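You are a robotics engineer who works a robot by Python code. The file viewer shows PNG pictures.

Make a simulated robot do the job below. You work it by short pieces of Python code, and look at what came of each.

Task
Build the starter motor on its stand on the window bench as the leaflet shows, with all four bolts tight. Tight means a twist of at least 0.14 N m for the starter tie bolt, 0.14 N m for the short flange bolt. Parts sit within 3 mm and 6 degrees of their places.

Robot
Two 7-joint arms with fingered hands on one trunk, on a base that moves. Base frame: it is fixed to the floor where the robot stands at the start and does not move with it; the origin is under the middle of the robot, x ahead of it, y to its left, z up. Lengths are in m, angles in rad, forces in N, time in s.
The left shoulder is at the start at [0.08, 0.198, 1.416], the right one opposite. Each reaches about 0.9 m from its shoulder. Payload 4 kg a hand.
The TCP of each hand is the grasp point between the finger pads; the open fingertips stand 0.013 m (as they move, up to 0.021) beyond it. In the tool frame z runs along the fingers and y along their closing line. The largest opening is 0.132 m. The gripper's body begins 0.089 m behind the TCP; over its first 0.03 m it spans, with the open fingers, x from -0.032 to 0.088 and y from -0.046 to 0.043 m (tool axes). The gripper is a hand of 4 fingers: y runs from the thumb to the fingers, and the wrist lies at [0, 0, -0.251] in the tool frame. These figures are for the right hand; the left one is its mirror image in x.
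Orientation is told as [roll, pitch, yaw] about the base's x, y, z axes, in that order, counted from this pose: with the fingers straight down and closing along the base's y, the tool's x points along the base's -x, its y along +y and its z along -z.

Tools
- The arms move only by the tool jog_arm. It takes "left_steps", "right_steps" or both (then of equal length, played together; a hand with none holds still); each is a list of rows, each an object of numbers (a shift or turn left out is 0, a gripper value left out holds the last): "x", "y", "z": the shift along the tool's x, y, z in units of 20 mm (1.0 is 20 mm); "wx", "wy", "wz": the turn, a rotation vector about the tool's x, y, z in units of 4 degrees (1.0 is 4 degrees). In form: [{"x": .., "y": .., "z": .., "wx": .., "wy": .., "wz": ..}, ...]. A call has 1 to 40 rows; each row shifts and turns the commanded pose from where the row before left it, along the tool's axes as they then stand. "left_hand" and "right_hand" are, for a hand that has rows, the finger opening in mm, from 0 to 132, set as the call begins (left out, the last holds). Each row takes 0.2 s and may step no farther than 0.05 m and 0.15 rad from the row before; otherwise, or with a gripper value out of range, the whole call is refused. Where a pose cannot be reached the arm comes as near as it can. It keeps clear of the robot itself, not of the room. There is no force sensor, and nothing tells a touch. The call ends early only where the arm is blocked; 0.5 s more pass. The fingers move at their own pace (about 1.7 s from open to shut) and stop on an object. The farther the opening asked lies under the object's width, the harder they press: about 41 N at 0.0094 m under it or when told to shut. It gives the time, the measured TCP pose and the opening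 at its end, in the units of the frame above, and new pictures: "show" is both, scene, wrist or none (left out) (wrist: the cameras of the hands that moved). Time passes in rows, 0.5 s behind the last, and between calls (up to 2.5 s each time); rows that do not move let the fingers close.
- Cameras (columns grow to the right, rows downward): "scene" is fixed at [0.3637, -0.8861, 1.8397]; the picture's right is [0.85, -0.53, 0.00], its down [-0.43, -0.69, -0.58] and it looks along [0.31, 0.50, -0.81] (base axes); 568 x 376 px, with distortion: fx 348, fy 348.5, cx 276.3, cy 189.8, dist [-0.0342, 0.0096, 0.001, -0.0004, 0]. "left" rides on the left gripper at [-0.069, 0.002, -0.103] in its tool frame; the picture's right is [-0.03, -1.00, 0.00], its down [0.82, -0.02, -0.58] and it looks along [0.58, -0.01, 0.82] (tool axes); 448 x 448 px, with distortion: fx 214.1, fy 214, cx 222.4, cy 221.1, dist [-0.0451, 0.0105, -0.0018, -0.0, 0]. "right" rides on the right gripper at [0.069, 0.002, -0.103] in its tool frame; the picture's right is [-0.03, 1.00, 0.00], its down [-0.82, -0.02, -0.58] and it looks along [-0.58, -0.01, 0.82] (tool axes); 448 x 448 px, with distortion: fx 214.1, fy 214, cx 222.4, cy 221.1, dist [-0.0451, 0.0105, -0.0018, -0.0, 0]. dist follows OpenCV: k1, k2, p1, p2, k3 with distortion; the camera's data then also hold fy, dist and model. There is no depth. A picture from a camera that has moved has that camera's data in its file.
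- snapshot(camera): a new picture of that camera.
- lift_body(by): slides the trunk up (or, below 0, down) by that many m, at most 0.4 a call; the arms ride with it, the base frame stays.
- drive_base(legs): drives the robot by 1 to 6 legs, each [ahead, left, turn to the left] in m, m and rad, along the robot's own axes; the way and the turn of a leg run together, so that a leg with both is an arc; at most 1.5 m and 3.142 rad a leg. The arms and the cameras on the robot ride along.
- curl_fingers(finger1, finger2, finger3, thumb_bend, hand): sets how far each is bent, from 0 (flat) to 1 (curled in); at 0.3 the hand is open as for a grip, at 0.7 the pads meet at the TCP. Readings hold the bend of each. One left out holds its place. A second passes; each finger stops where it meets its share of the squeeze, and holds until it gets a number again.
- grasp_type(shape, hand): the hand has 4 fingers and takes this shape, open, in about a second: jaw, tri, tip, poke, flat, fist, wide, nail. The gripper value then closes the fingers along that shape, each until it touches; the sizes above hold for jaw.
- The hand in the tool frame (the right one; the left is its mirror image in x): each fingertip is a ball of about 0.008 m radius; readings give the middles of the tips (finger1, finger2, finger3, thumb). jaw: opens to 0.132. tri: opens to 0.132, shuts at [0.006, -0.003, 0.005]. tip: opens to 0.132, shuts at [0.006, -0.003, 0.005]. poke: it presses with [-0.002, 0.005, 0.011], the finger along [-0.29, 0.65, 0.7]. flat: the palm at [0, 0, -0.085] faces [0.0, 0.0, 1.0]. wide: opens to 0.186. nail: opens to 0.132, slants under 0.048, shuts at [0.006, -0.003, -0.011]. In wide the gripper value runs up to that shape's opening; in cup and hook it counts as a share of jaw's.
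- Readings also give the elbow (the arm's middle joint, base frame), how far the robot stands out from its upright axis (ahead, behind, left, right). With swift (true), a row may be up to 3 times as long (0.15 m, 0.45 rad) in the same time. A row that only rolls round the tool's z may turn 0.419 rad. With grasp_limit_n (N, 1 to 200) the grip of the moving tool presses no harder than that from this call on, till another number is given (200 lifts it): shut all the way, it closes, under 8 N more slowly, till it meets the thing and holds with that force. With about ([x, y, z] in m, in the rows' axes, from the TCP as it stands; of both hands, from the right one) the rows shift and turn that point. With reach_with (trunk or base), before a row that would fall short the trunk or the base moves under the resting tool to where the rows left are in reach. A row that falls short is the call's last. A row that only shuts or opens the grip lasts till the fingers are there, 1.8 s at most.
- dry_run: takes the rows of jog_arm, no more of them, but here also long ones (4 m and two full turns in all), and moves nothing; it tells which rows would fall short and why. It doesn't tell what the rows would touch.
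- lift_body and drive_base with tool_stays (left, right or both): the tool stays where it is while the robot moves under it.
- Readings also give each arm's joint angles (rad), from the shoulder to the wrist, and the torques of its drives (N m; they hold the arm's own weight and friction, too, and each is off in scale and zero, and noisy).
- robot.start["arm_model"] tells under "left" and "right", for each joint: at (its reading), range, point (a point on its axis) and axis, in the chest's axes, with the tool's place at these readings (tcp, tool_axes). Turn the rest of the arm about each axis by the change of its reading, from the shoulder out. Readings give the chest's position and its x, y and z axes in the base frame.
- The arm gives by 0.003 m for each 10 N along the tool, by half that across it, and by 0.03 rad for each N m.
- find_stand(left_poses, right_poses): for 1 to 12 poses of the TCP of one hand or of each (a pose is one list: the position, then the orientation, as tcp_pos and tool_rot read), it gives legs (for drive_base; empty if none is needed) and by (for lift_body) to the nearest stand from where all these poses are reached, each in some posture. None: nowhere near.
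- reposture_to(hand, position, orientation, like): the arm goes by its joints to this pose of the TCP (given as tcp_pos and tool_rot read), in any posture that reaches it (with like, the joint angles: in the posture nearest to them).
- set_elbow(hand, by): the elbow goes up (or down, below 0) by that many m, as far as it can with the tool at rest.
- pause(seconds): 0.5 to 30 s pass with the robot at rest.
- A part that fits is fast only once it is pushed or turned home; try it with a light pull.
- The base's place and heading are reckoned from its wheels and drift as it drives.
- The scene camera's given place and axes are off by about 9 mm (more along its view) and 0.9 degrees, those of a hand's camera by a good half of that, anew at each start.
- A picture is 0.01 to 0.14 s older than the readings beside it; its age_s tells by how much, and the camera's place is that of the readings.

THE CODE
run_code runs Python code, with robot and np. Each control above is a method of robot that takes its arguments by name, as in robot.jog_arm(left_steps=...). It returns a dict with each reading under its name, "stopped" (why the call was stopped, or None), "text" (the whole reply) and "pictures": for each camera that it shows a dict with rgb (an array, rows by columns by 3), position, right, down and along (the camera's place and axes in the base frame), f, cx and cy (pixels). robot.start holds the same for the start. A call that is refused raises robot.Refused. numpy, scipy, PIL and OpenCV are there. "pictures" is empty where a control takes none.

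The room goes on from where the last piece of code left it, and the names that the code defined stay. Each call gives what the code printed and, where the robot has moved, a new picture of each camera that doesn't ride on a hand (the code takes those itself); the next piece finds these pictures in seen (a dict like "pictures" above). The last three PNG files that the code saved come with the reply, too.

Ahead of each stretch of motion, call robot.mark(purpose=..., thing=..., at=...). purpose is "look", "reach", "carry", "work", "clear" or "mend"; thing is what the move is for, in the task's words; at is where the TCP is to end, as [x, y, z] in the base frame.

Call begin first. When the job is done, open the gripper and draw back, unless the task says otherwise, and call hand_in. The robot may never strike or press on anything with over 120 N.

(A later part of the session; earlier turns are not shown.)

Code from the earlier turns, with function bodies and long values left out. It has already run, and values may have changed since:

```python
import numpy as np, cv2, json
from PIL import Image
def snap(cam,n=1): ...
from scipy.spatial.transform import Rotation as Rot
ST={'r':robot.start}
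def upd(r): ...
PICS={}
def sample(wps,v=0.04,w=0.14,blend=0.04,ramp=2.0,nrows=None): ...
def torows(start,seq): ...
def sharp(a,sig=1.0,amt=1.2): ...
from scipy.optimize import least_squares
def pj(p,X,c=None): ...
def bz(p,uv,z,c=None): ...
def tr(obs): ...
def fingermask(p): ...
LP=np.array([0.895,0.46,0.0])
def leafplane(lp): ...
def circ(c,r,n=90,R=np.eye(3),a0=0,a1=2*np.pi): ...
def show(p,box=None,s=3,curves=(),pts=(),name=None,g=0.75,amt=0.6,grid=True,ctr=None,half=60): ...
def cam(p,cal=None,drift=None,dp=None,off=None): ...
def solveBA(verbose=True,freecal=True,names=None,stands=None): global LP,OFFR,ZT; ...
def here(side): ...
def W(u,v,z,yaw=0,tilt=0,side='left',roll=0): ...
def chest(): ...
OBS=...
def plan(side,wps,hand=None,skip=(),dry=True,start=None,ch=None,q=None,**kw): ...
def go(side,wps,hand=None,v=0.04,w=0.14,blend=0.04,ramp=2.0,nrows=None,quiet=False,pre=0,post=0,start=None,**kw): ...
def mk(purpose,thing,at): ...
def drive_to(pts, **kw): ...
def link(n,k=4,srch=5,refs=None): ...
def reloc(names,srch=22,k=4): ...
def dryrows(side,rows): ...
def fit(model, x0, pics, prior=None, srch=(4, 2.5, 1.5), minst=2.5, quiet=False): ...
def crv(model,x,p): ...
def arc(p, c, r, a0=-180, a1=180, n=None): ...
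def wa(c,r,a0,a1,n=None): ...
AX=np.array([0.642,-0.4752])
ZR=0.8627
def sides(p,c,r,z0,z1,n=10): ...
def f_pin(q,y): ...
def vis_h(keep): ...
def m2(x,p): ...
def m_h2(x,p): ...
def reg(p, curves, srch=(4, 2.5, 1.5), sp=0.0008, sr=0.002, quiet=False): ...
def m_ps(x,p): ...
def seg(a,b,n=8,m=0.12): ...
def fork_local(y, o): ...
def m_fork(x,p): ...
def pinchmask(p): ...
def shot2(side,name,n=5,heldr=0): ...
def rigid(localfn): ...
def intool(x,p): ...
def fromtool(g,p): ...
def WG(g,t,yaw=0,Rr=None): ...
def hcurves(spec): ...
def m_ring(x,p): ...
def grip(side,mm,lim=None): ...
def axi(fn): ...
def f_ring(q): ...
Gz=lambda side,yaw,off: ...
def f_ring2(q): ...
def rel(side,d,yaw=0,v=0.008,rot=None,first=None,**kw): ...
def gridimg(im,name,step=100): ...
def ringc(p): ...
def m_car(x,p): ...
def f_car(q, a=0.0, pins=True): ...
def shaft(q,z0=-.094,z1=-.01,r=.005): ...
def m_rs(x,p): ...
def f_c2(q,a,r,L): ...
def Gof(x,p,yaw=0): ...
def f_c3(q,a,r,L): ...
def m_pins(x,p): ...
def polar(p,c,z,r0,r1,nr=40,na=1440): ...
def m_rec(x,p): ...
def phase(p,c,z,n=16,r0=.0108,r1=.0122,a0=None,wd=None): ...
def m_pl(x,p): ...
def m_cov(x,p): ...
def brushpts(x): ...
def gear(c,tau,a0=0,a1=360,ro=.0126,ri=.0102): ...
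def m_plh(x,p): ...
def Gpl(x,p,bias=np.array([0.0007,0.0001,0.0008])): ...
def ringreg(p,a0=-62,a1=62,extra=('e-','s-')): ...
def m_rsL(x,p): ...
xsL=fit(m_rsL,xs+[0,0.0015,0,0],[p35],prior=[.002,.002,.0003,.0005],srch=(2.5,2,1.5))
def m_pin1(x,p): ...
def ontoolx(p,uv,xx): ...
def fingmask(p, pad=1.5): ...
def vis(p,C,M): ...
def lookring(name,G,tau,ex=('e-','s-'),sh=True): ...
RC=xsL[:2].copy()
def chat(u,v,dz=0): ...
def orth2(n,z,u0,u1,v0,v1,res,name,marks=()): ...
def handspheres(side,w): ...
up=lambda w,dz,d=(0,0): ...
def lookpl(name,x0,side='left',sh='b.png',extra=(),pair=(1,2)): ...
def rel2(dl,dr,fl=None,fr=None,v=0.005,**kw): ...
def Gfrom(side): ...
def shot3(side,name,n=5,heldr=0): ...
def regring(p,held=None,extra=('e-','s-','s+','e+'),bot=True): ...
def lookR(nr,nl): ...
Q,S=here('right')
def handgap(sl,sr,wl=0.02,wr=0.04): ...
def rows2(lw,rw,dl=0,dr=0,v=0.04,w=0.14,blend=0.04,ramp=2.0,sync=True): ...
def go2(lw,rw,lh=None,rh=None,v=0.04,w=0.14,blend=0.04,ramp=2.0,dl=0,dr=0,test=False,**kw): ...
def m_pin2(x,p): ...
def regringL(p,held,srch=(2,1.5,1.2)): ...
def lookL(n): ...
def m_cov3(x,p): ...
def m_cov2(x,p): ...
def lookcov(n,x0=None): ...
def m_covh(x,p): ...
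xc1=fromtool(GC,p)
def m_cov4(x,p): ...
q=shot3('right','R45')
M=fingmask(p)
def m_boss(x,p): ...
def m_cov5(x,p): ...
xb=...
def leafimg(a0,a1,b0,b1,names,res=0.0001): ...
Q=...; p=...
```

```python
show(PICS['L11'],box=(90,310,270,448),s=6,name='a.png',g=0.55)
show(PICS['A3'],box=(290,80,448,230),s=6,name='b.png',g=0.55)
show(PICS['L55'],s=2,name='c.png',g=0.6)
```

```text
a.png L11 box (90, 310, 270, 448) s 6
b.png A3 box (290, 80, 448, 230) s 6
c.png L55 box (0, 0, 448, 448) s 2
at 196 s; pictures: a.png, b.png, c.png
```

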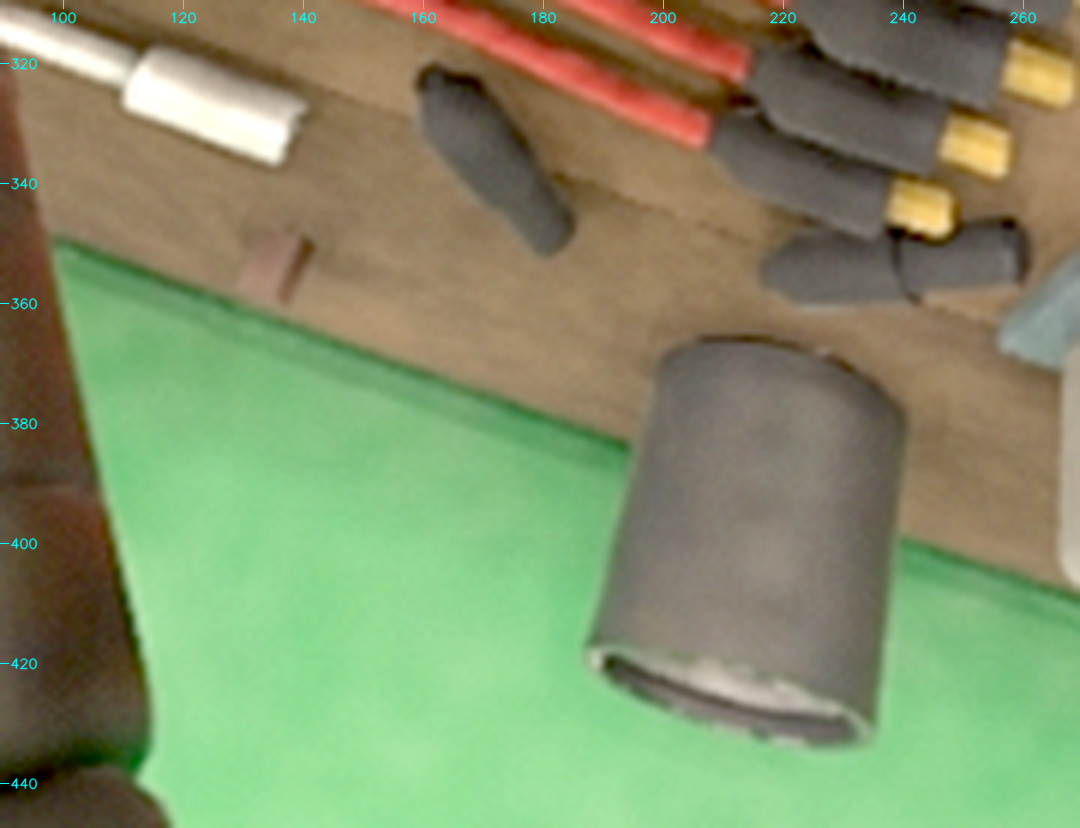

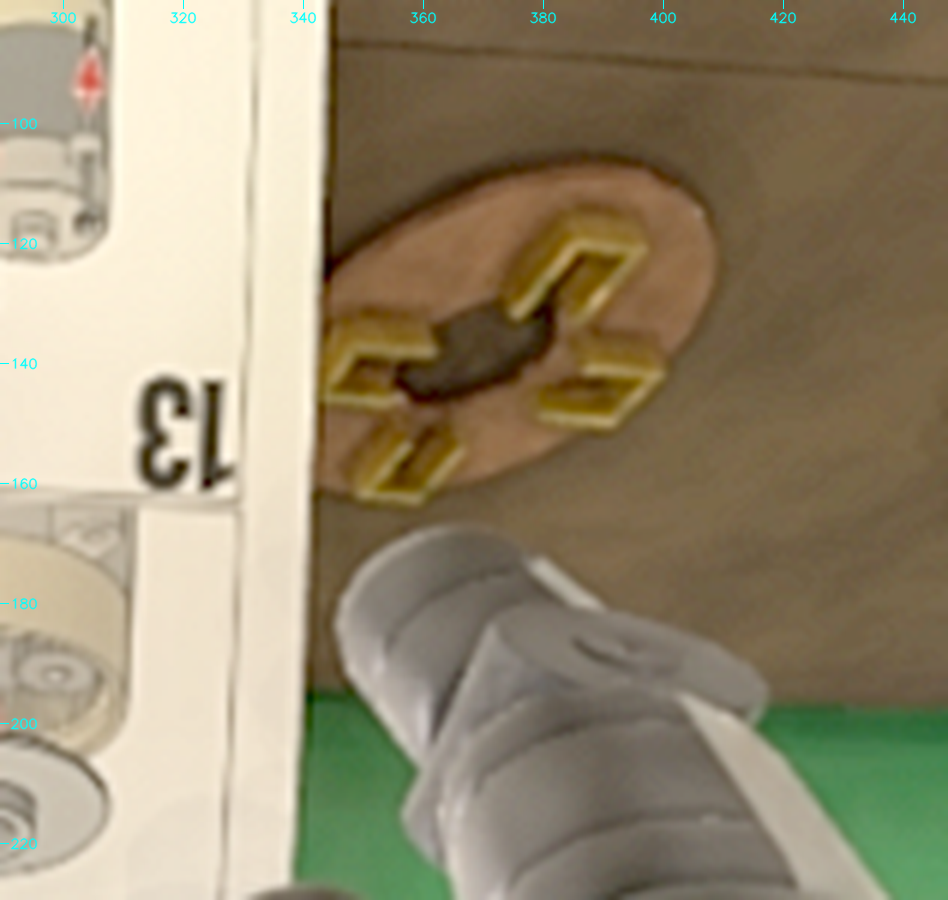

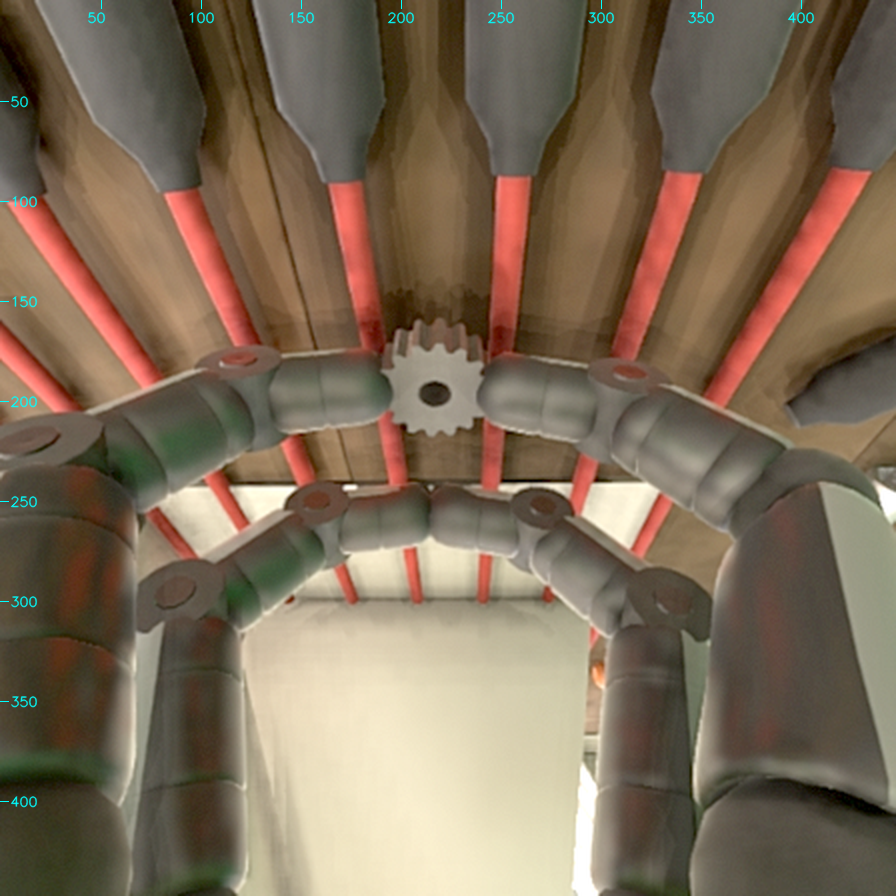

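```python
OBS['motor']=('cyl',*AX,0.04,0.896)
P,R=here('left')
lw=[(P+[0,0.005,0.015],R),W(0.575,-0.335,0.95,0)]
rw=[W(0.47,-0.76,0.93,60,0,'right')]
plan('left',lw,hand=22); plan('right',rw,hand=26)
r=go2(lw,rw,test=True)
for (u,v) in ((0.36,0.36),):
    C,CR=chest(); d=np.array([u,v,0])-[C[0]-0.0025,C[1],0]
    ql=plan('left',lw,hand=22,dry=False)
    plan('left',[W(0.90,0.445,0.93,0),W(0.941,0.445,0.89,0),W(0.941,0.445,0.825,0)],hand=100,start=(lw[-1][0]+d,lw[-1][1]),ch=chat(u,v),q=ql,skip=('yoke',))
```

```text
left 11 rows; every row is in reach | close: {('hand', 'motor'): (0.022, 0)} of 17 | ik 0.0002 [-0.4  -0.46  0.56  1.93  1.96  2.74  0.78]
right 8 rows; every row is in reach | close: {} of 21 | ik 0.0003 [ 0.76 -1.09  1.07  1.75  2.39  2.15 -0.98]
11 rows every row is in reach gap 0.061
left 11 rows;  | close: {('hand', 'motor'): (0.022, 0)} of 17 | ik 0.0002 [-0.4  -0.46  0.56  1.93  1.96  2.74  0.78]
left 11 rows;  | close: {('hand', 'wall'): (0.029, 32), ('arm', 'wall'): (0.029, 29)} of 33 | ik 0.0003 [-0.22  0.6  -0.05  0.89  2.61  1.73  1.26]
at 196 s; pictures: scene
```

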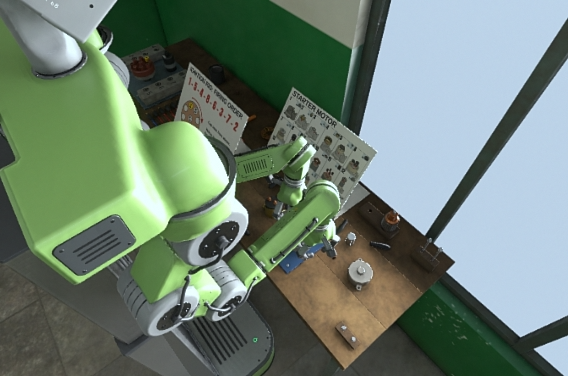

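```python
lw=[(P+[0,0.005,0.015],R),W(0.58,-0.335,0.935,0)]
r=go2(lw,rw)
mk('reach','yoke',[0.941,0.445,0.825])
r=upd(robot.grasp_type(shape='jaw',hand='left'))
r=drive_to([(0.245,0.33),(0.35,0.37)])
print(r['robot x, y, heading'],here('left')[0],here('right')[0])
```

```text
STOPPED: stopped in row 5 (right hand): the arm was blocked (arm near the robot's body); the commanded pose is now the measured one
left 11 rows; at [ 0.629  -0.4435  0.9256] err mm [  49.  -108.5   -9.4] deg [ -7.     5.31 -55.07] grip 0.0212 q [-0.532, -0.173, 0.696, 1.386, 2.183, 2.632, 0.089] t 197.8
right 11 rows; at [ 0.5885 -0.6464  0.9252] err mm [118.5 113.6  -4.8] deg [ 0.48 -0.09 11.75] grip 0.0249 q [0.077, -0.703, 0.876, 1.728, 2.213, 2.435, -0.684] t 197.8
STOPPED: stopped in leg 1: the robot was blocked; the commanded pose is now the measured one
stand 6 chest [ 0.2447 -0.0238  1.4008] heading 0.12
[0.2416, 0.006, 0.12] [ 0.6237 -0.0689  0.943 ] [ 0.5834 -0.2366  0.9264]
at 213 s; pictures: scene
```

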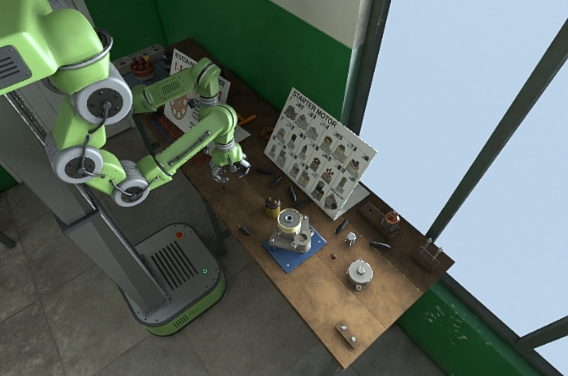

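```python
p=shot3('left','L74'); q=shot3('right','R46')
reloc(['L74','R46'])
show(p,s=2,name='a.png',curves=[circ((0.941,0.445,0.845),0.038),circ((0.941,0.445,0.76),0.038)],pts=[[0.955,0.288,0.77]],g=0.6); show(q,s=2,name='b.png',pts=[[0.5355,0.074,0.778]])
```

```text
L74 [('L3', 34, [0.8, -0.7]), ('L52', 74, [0.9, -0.4]), ('L2', 104, [0.9, -0.8]), ('L32', 23, [0.9, -0.9])]
R46 [('L2', 50, [0.4, 0.2]), ('L24', 59, [0.4, 0.1]), ('L28', 60, [0.4, 0.0]), ('L1', 35, [0.5, 0.2])]
L74 [('L3', 33, [0.0, 0.0]), ('L52', 75, [0.1, 0.3]), ('L2', 106, [-0.0, -0.0]), ('L32', 24, [0.1, -0.1])]
R46 [('L2', 48, [-0.0, 0.1]), ('L24', 61, [-0.0, -0.0]), ('L28', 60, [0.0, -0.1]), ('L1', 38, [0.1, 0.1])]
drift 6 [-0.1 -1.2  1.5]
L74 [ 0.2 -0.2  0.2 -0.4 -0.7 -0.2]
R46 [-0.2  0.2  0.1  0.   0.5  0.6]
a.png L74 box (0, 0, 448, 448) s 2
b.png R46 box (0, 0, 448, 448) s 2
at 213 s; pictures: a.png, b.png
```

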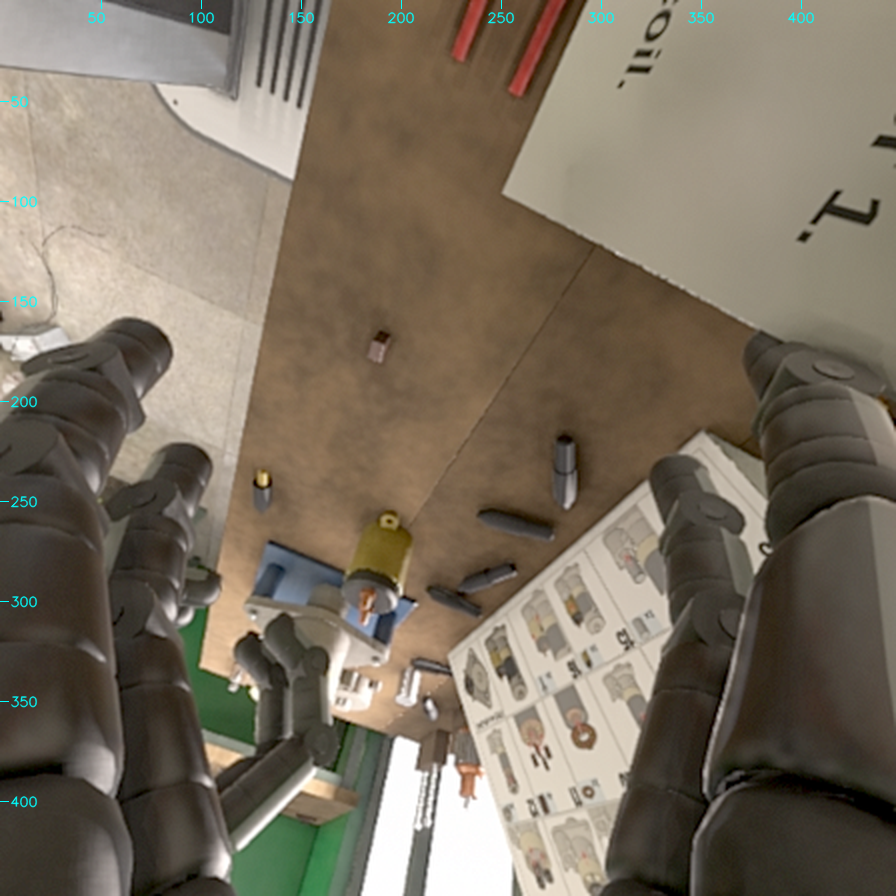

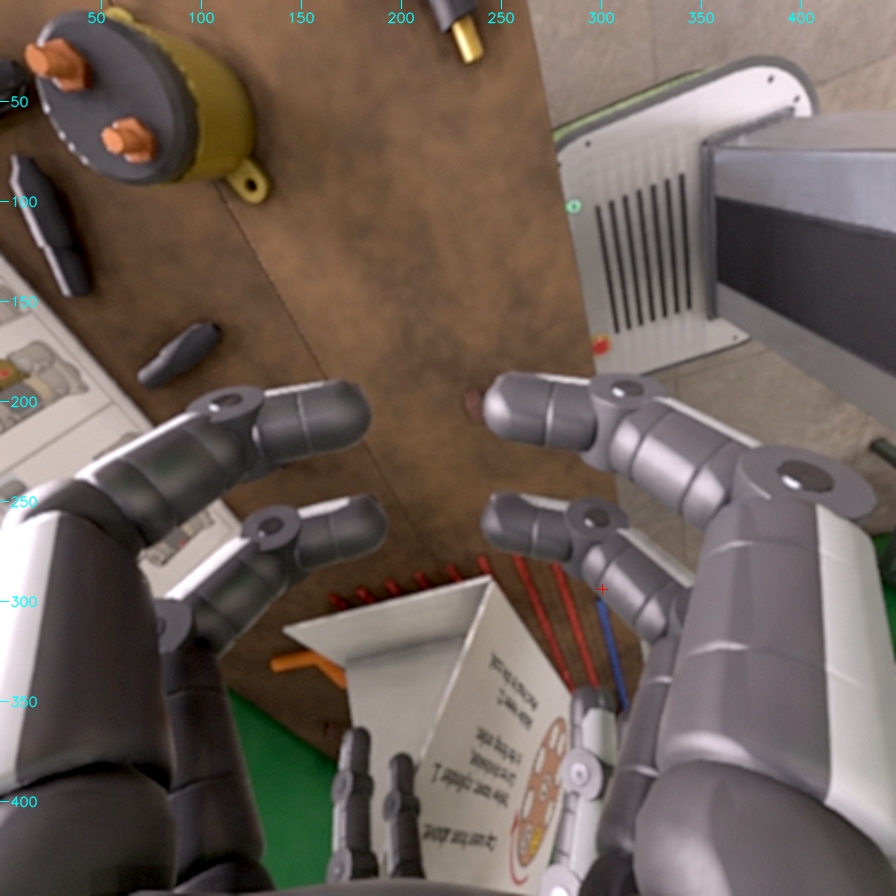

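```python
class Halt(Exception): pass
def upd(r):
    ST['r']=r
    if r.get('stopped'):
        print('STOPPED:',r['stopped']); raise Halt(r['stopped'])
    return r
print(ST['r']['text'])
sc=snap('scene',5); 
S0=PICS['S0']; S1=dict(S0); S1['rgb']=sc['rgb']; S1['name']='S1'
for k in [k for k in S1 if isinstance(k,tuple)]: S1.pop(k)
S1['nomatch']=True; PICS['S1']=S1
show(S1,box=(90,20,330,220),s=5,name='a.png',g=0.6); show(S0,box=(90,20,330,220),s=5,name='b.png',g=0.6)
```

```text
t: 212.8
left_tcp_pos: [0.6283, 0.0053, 0.9426]
left_tool_rot: [0.156, 0.048, 2.095]
left_grip_width: 0.1313
left_shape: jaw
left_bend: [0.31, 0.31, 0.3, 0.27]
left_fingertips: [[-0.0187, 0.073, 0.0048], [0.018, 0.073, 0.0053], [0.018, -0.0733, 0.0062], [-0.024, -0.082, 0.0009]]
left_joint angles: [-0.585, -0.141, 0.721, 1.363, 2.231, 2.623, -0.033]
left_joint torques: [9.0, 7.63, 9.03, 3.54, -6.3, -2.58, 0.9]
left_elbow: [0.3885, 0.1715, 1.115]
right_tcp_pos: [0.6064, -0.1645, 0.9266]
right_tool_rot: [0.0, -0.01, 1.364]
right_grip_width: 0.0249
right_shape: nail
right_bend: [0.67, 0.67, 0.67, 0.52]
right_fingertips: [[0.0176, 0.0213, -0.011], [-0.0184, 0.0208, -0.011], [-0.0178, -0.0213, -0.0114], [0.0179, -0.0208, -0.0104]]
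right_joint angles: [0.072, -0.703, 0.878, 1.728, 2.21, 2.438, -0.681]
right_joint torques: [-0.08, 3.16, 8.1, 5.77, 0.06, -0.09, 0.02]
right_elbow: [0.3046, -0.1806, 1.1144]
trunk travel left (down, up): [-0.81, 0.03]
robot x, y, heading: [0.2416, 0.006, 0.12]
stands out: [0.469, 0.275, 0.288, 0.31]
chest position: [0.247, 0.0059, 1.4008]
chest axes: [[0.9926, 0.1214, -0.0004], [-0.1214, 0.9926, 0.003], [0.0008, -0.0029, 1.0]]
stopped in leg 1: the robot was blocked; the commanded pose is now the measured one
a.png S1 box (90, 20, 330, 220) s 5
b.png S0 box (90, 20, 330, 220) s 5
at 213 s; pictures: a.png, b.png
```

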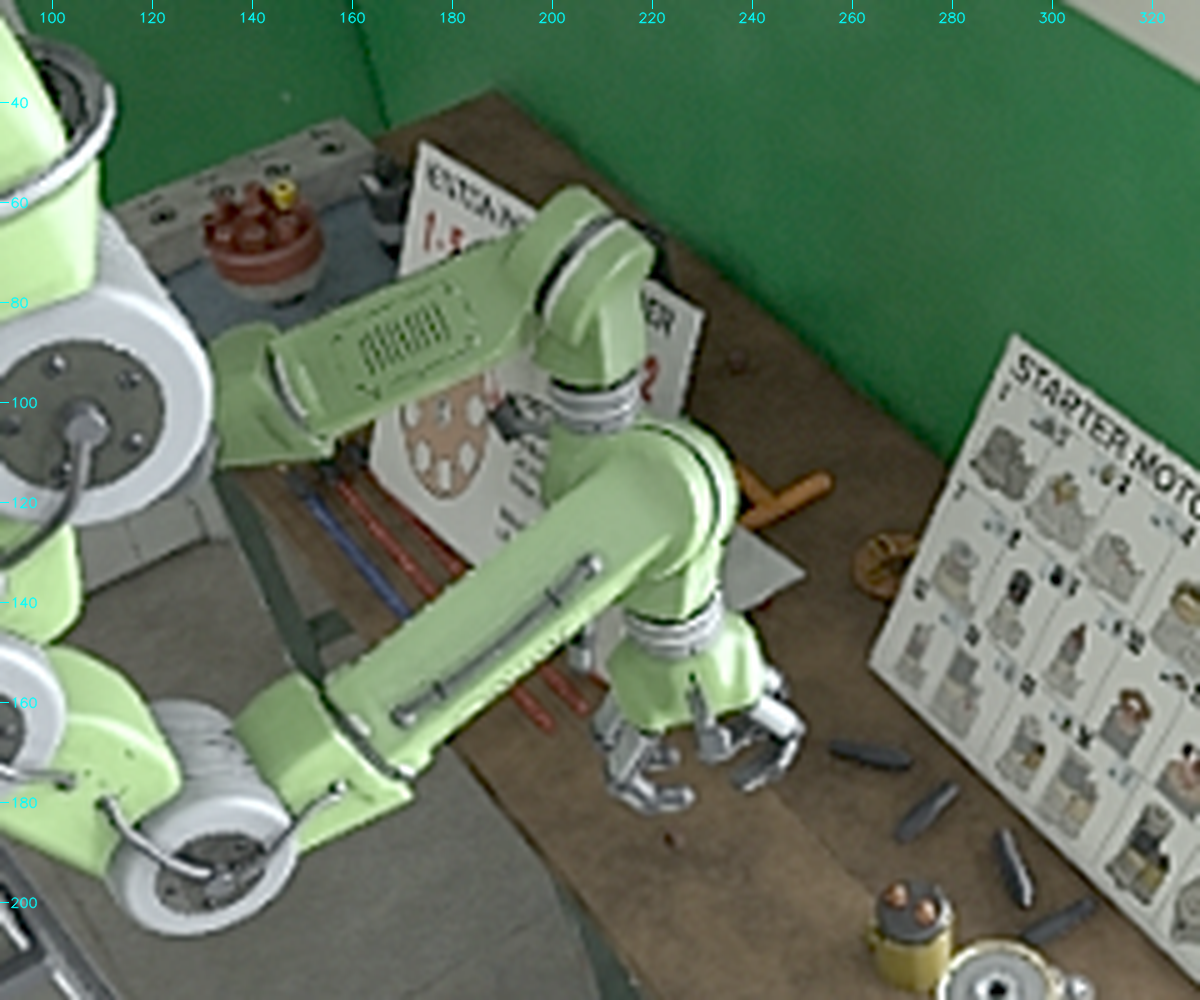

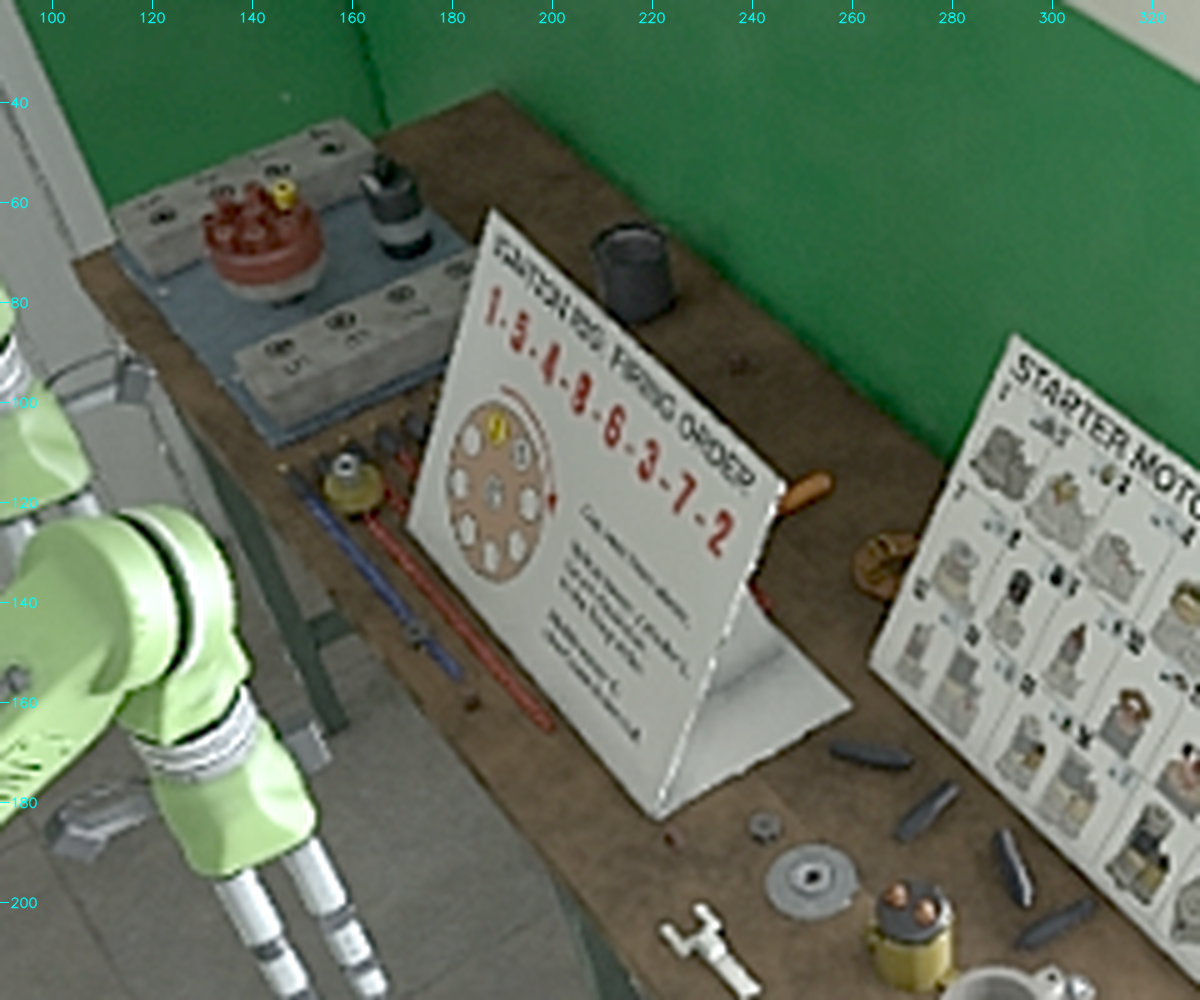

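```python
p=PICS['L74']; q=PICS['R46']
print('L corner',bz(p,np.array([251,96.]),0.762),'bottom edge',bz(p,np.array([292,0.]),0.762))
print('R base corners',bz(q,np.array([244.5,289.]),0.762),bz(q,np.array([142,314.]),0.762))
print('S1 corners',bz(S1,np.array([250.5,134.5]),0.762),bz(S1,np.array([163,113.]),0.762),bz(S1,np.array([174,48.]),1.027),bz(S1,np.array([230,83.]),1.027))
print('S0 corners',bz(S0,np.array([260,160.5]),0.762),bz(S0,np.array([171,125.]),0.762),bz(S0,np.array([221,183.]),0.762),bz(S0,np.array([188,61.]),1.027),bz(S0,np.array([246.3,96.5]),1.027))
P,R=here('left'); print([ (P+R@np.array(t)).round(4) for t in ST['r']['left_fingertips']])
show(q,box=(120,260,330,448),s=5,name='a.png',g=0.6)
```

```text
L corner [ 0.6171 -0.0367  0.762 ] bottom edge [0.6124 0.0452 0.762 ]
R base corners [0.6353 0.0414 0.762 ] [0.8732 0.0487 0.762 ]
S1 corners [0.837  0.0209 0.762 ] [0.6035 0.3975 0.762 ] [0.7476 0.419  1.027 ] [0.7968 0.0634 1.027 ]
S0 corners [ 0.779  -0.1265  0.762 ] [0.594  0.3002 0.762 ] [ 0.59   -0.1229  0.762 ] [0.7458 0.2954 1.027 ] [ 0.7983 -0.0415  1.027 ]
[array([ 0.5499, -0.0811,  0.9489]), array([ 0.5645, -0.1148,  0.9501]), array([ 0.6973, -0.058 ,  0.9265]), array([ 0.6891, -0.0157,  0.9284])]
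a.png R46 box (120, 260, 330, 448) s 5
at 213 s; pictures: a.png
```

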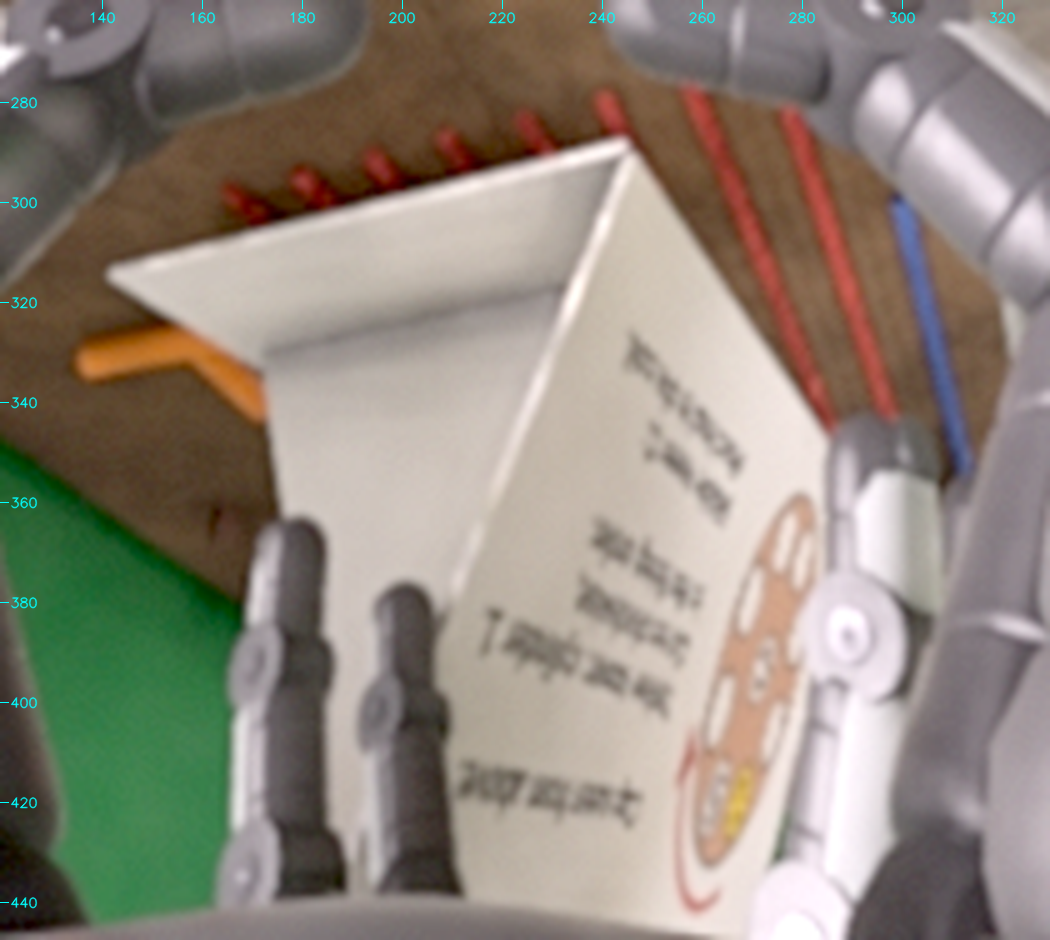

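```python
print(tr([(p,np.array([251,96.])),(q,np.array([244.8,288.]))]))
print(tr([(S1,np.array([250.5,134.5])),(q,np.array([141,314.]))]))
# card model: corners in card frame (origin bottom-right corner; x depth, y along the edge)
CM={'br':(0,0,0),'bl':(0,0.424,0),'tr':(0.1535,0,0.266),'tl':(0.1535,0.424,0.266),'kr':(0.189,0,0)}
obs=[(p,'br',(251,96.)),(q,'br',(244.8,288.)),(q,'kr',(141,314.)),(S1,'kr',(250.5,134.5)),(S1,'bl',(163,113.)),(S1,'tl',(174,48.)),(S1,'tr',(230,83.))]
def cardfit(obs,x0):
    def res(x):
        Rr=Rot.from_rotvec(x[3:]).as_matrix(); return np.concatenate([pj(pp,x[:3]+Rr@np.array(CM[k]))[0]-uv for pp,k,uv in obs])
    so=least_squares(res,x0,x_scale=0.01); Rr=Rot.from_rotvec(so.x[3:]).as_matrix()
    print(so.x[:3],np.degrees(so.x[3:]),so.fun.round(1)); print({k:(so.x[:3]+Rr@np.array(v)).round(3) for k,v in CM.items()}); return so.x
xcard=cardfit(obs,[0.61,-0.02,0.79,-0.07,0,0])
x0card=cardfit([(S0,'kr',(260,160.5)),(S0,'bl',(171,125.)),(S0,'br',(221,183.)),(S0,'tl',(188,61.)),(S0,'tr',(246.3,96.5))],[0.59,-0.125,0.762,0,0,0])
```

```text
(array([ 0.6171, -0.0302,  0.8149]), [[np.float64(0.8), np.float64(0.7)], [np.float64(0.6), np.float64(-0.1)]])
(array([ 0.8072, -0.027 ,  0.8175]), [[np.float64(-0.1), np.float64(-0.1)], [np.float64(-0.2), np.float64(-0.2)]])
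[ 0.6168 -0.0305  0.8139] [-6.9857 -0.9839  1.6308] [ 0.5  0.7  0.6 -0.7  1.3 -0.1 -0.7 -0.   1.   0.6  0.3 -1.7 -0.3 -1.3]
{'br': array([ 0.617, -0.03 ,  0.814]), 'bl': array([0.605, 0.39 , 0.762]), 'tr': array([0.765, 0.006, 1.08 ]), 'tl': array([0.754, 0.427, 1.029]), 'kr': array([ 0.806, -0.025,  0.817])}
[ 0.5574 -0.1865  0.8676] [-8.6044  4.1473 -1.6353] [ 2.1 -1.6 -0.6  4.  -2.3 -2.4  0.7 -2.6  0.2  2.7]
{'br': array([ 0.557, -0.186,  0.868]), 'bl': array([0.567, 0.233, 0.804]), 'tr': array([ 0.73 , -0.152,  1.119]), 'tl': array([0.74 , 0.267, 1.055]), 'kr': array([ 0.746, -0.193,  0.854])}
at 213 s; pictures: none, as the robot has not moved
```

```python
print(robot.snapshot(camera='left')['left_joint torques'])
P,R=here('left'); Q,S=here('right'); print(P,Q)
lw=[(P+[-0.006,-0.022,-0.022],R),(P+[-0.012,-0.040,-0.030],R)]
print(handgap([(w[0],w[1]) for w in lw],[(Q,S)]*2,0.132,0.026))
mk('mend','ignition card',lw[-1][0])
r=go('left',lw,v=0.004,blend=0.005); print(r['left_joint torques'],r['left_fingertips'])
```

```text
Traceback (most recent call last):
  File "code242", line 1, in <module>
    print(robot.snapshot(camera='left')['left_joint torques'])
          ~~~~~~~~~~~~~~~~~~~~~~~~~~~~~^^^^^^^^^^^^^^^^^^^^^^
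KeyError: 'left_joint torques'
at 213 s; pictures: none, as the robot has not moved
```

```python
def scene(name):
    sc=snap('scene',5); S=dict(PICS['S0']); S['rgb']=sc['rgb']; S['name']=name
    for k in [k for k in S if isinstance(k,tuple) or (isinstance(k,str) and k.startswith('_'))]: S.pop(k)
    S['nomatch']=True; PICS[name]=S; return S
p=shot3('left','L75'); q=shot3('right','R47'); S2=scene('S2'); q['dp']=PICS['R46']['dp'].copy()
show(p,s=2,name='a.png',g=0.6); show(q,box=(120,260,330,448),s=5,name='b.png',g=0.6); show(S2,box=(90,20,330,220),s=5,name='c.png',g=0.6)
```

```text
a.png L75 box (0, 0, 448, 448) s 2
b.png R47 box (120, 260, 330, 448) s 5
c.png S2 box (90, 20, 330, 220) s 5
at 213 s; pictures: a.png, b.png, c.png
```

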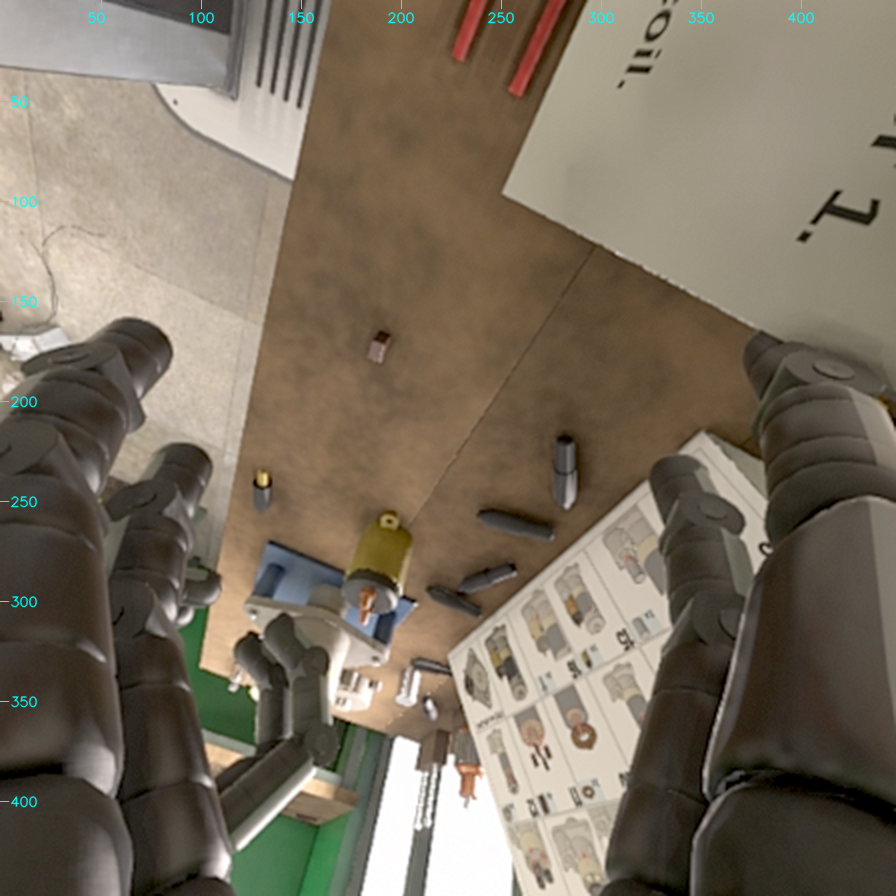

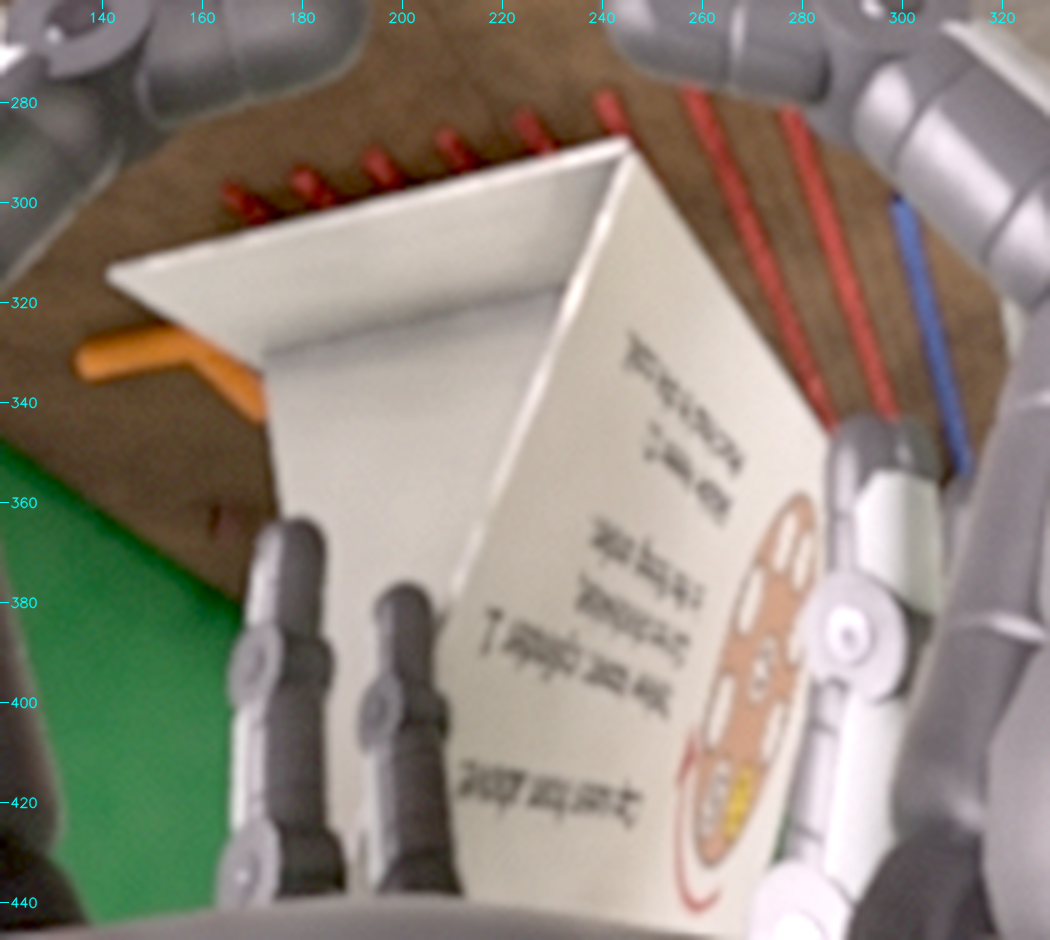

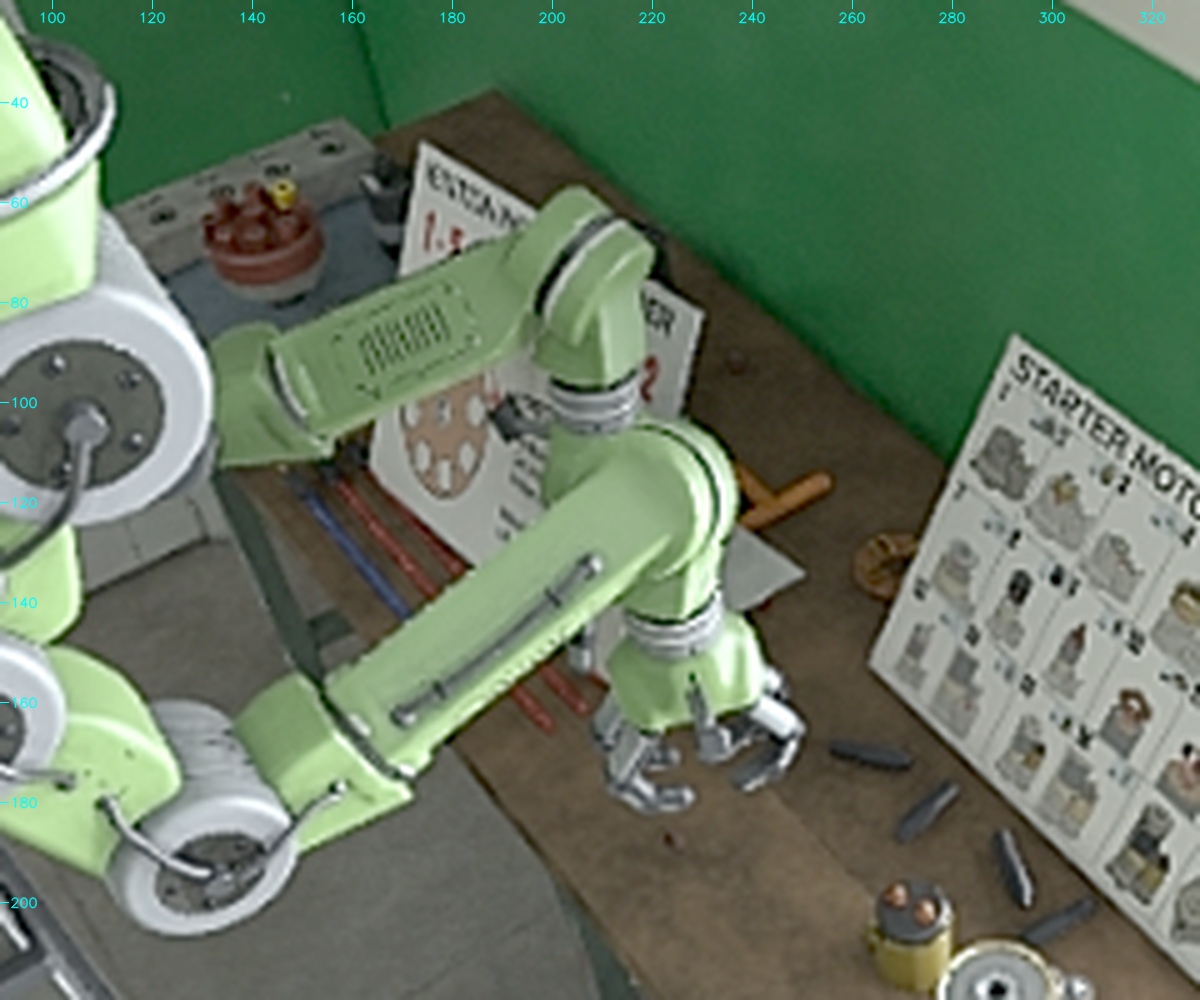

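```python
P,R=here('left'); Q,S=here('right'); print(P,Q)
lw=[(P+[-0.006,-0.024,-0.020],R),(P+[-0.012,-0.055,-0.020],R)]
print(handgap([(w[0],w[1]) for w in lw],[(Q,S)]*2,0.132,0.026))
print(dryrows('left',torows((P,R),sample([(P,R)]+lw,v=0.005,blend=0.005))))
```

```text
[ 0.6241 -0.0691  0.943 ] [ 0.5839 -0.2366  0.9265]
[0.046 0.016]
every row is in reach
at 213 s; pictures: scene
```

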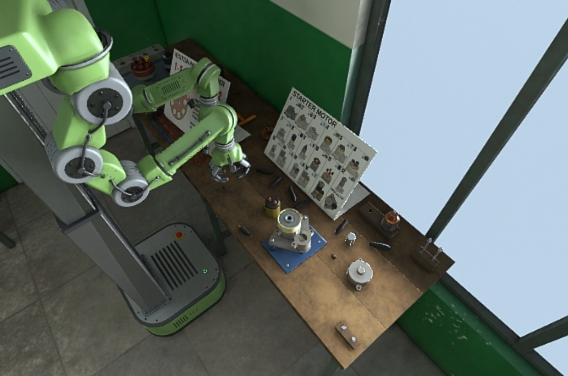

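```python
rw=[(Q+[0.01,-0.05,0],S)]
mk('mend','ignition card',lw[-1][0])
r=go2(lw,rw,v=0.005,blend=0.005); print(r['left_joint torques'],r['left_fingertips'])
```

```text
left 15 rows; at [ 0.616  -0.1176  0.9206] err mm [ 3.9  6.5 -2.4] deg [ 0.65 -0.12  2.22] grip 0.1312 q [-0.703, -0.003, 0.55, 1.344, 2.346, 2.466, 0.237] t 216.7
right 15 rows; at [ 0.5937 -0.2877  0.926 ] err mm [-0.2 -1.2 -0.5] deg [ 0.01 -0.   -0.04] grip 0.0249 q [0.258, -0.667, 0.915, 1.649, 2.217, 2.431, -0.862] t 216.7
[-0.16, 13.26, 11.99, 4.77, 0.22, 0.1, 0.06] [[-0.0187, 0.073, 0.0048], [0.018, 0.073, 0.0053], [0.018, -0.0733, 0.0062], [-0.0192, -0.0743, 0.0051]]
at 217 s; pictures: scene
```

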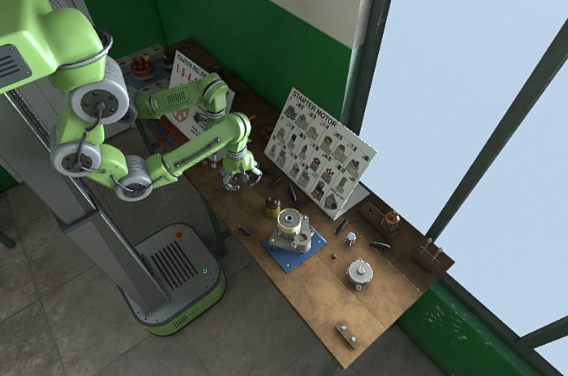

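```python
p=shot3('left','L75'); q=shot3('right','R47'); S2=scene('S2')
for n in ('L75','R47'): link(n); solveBA(1,False,[n],[])
show(p,s=2,name='a.png',g=0.6); show(q,box=(120,260,330,448),s=5,name='b.png',g=0.6); show(S2,box=(90,20,330,220),s=5,name='c.png',g=0.6)
```

```text
L75 [ 0.1 -0.7 -0.3  0.5 -0.1  0.4]
R47 [-0.4  0.9  0.3  0.9  0.5 -0. ]
a.png L75 box (0, 0, 448, 448) s 2
b.png R47 box (120, 260, 330, 448) s 5
c.png S2 box (90, 20, 330, 220) s 5
at 217 s; pictures: a.png, b.png, c.png
```

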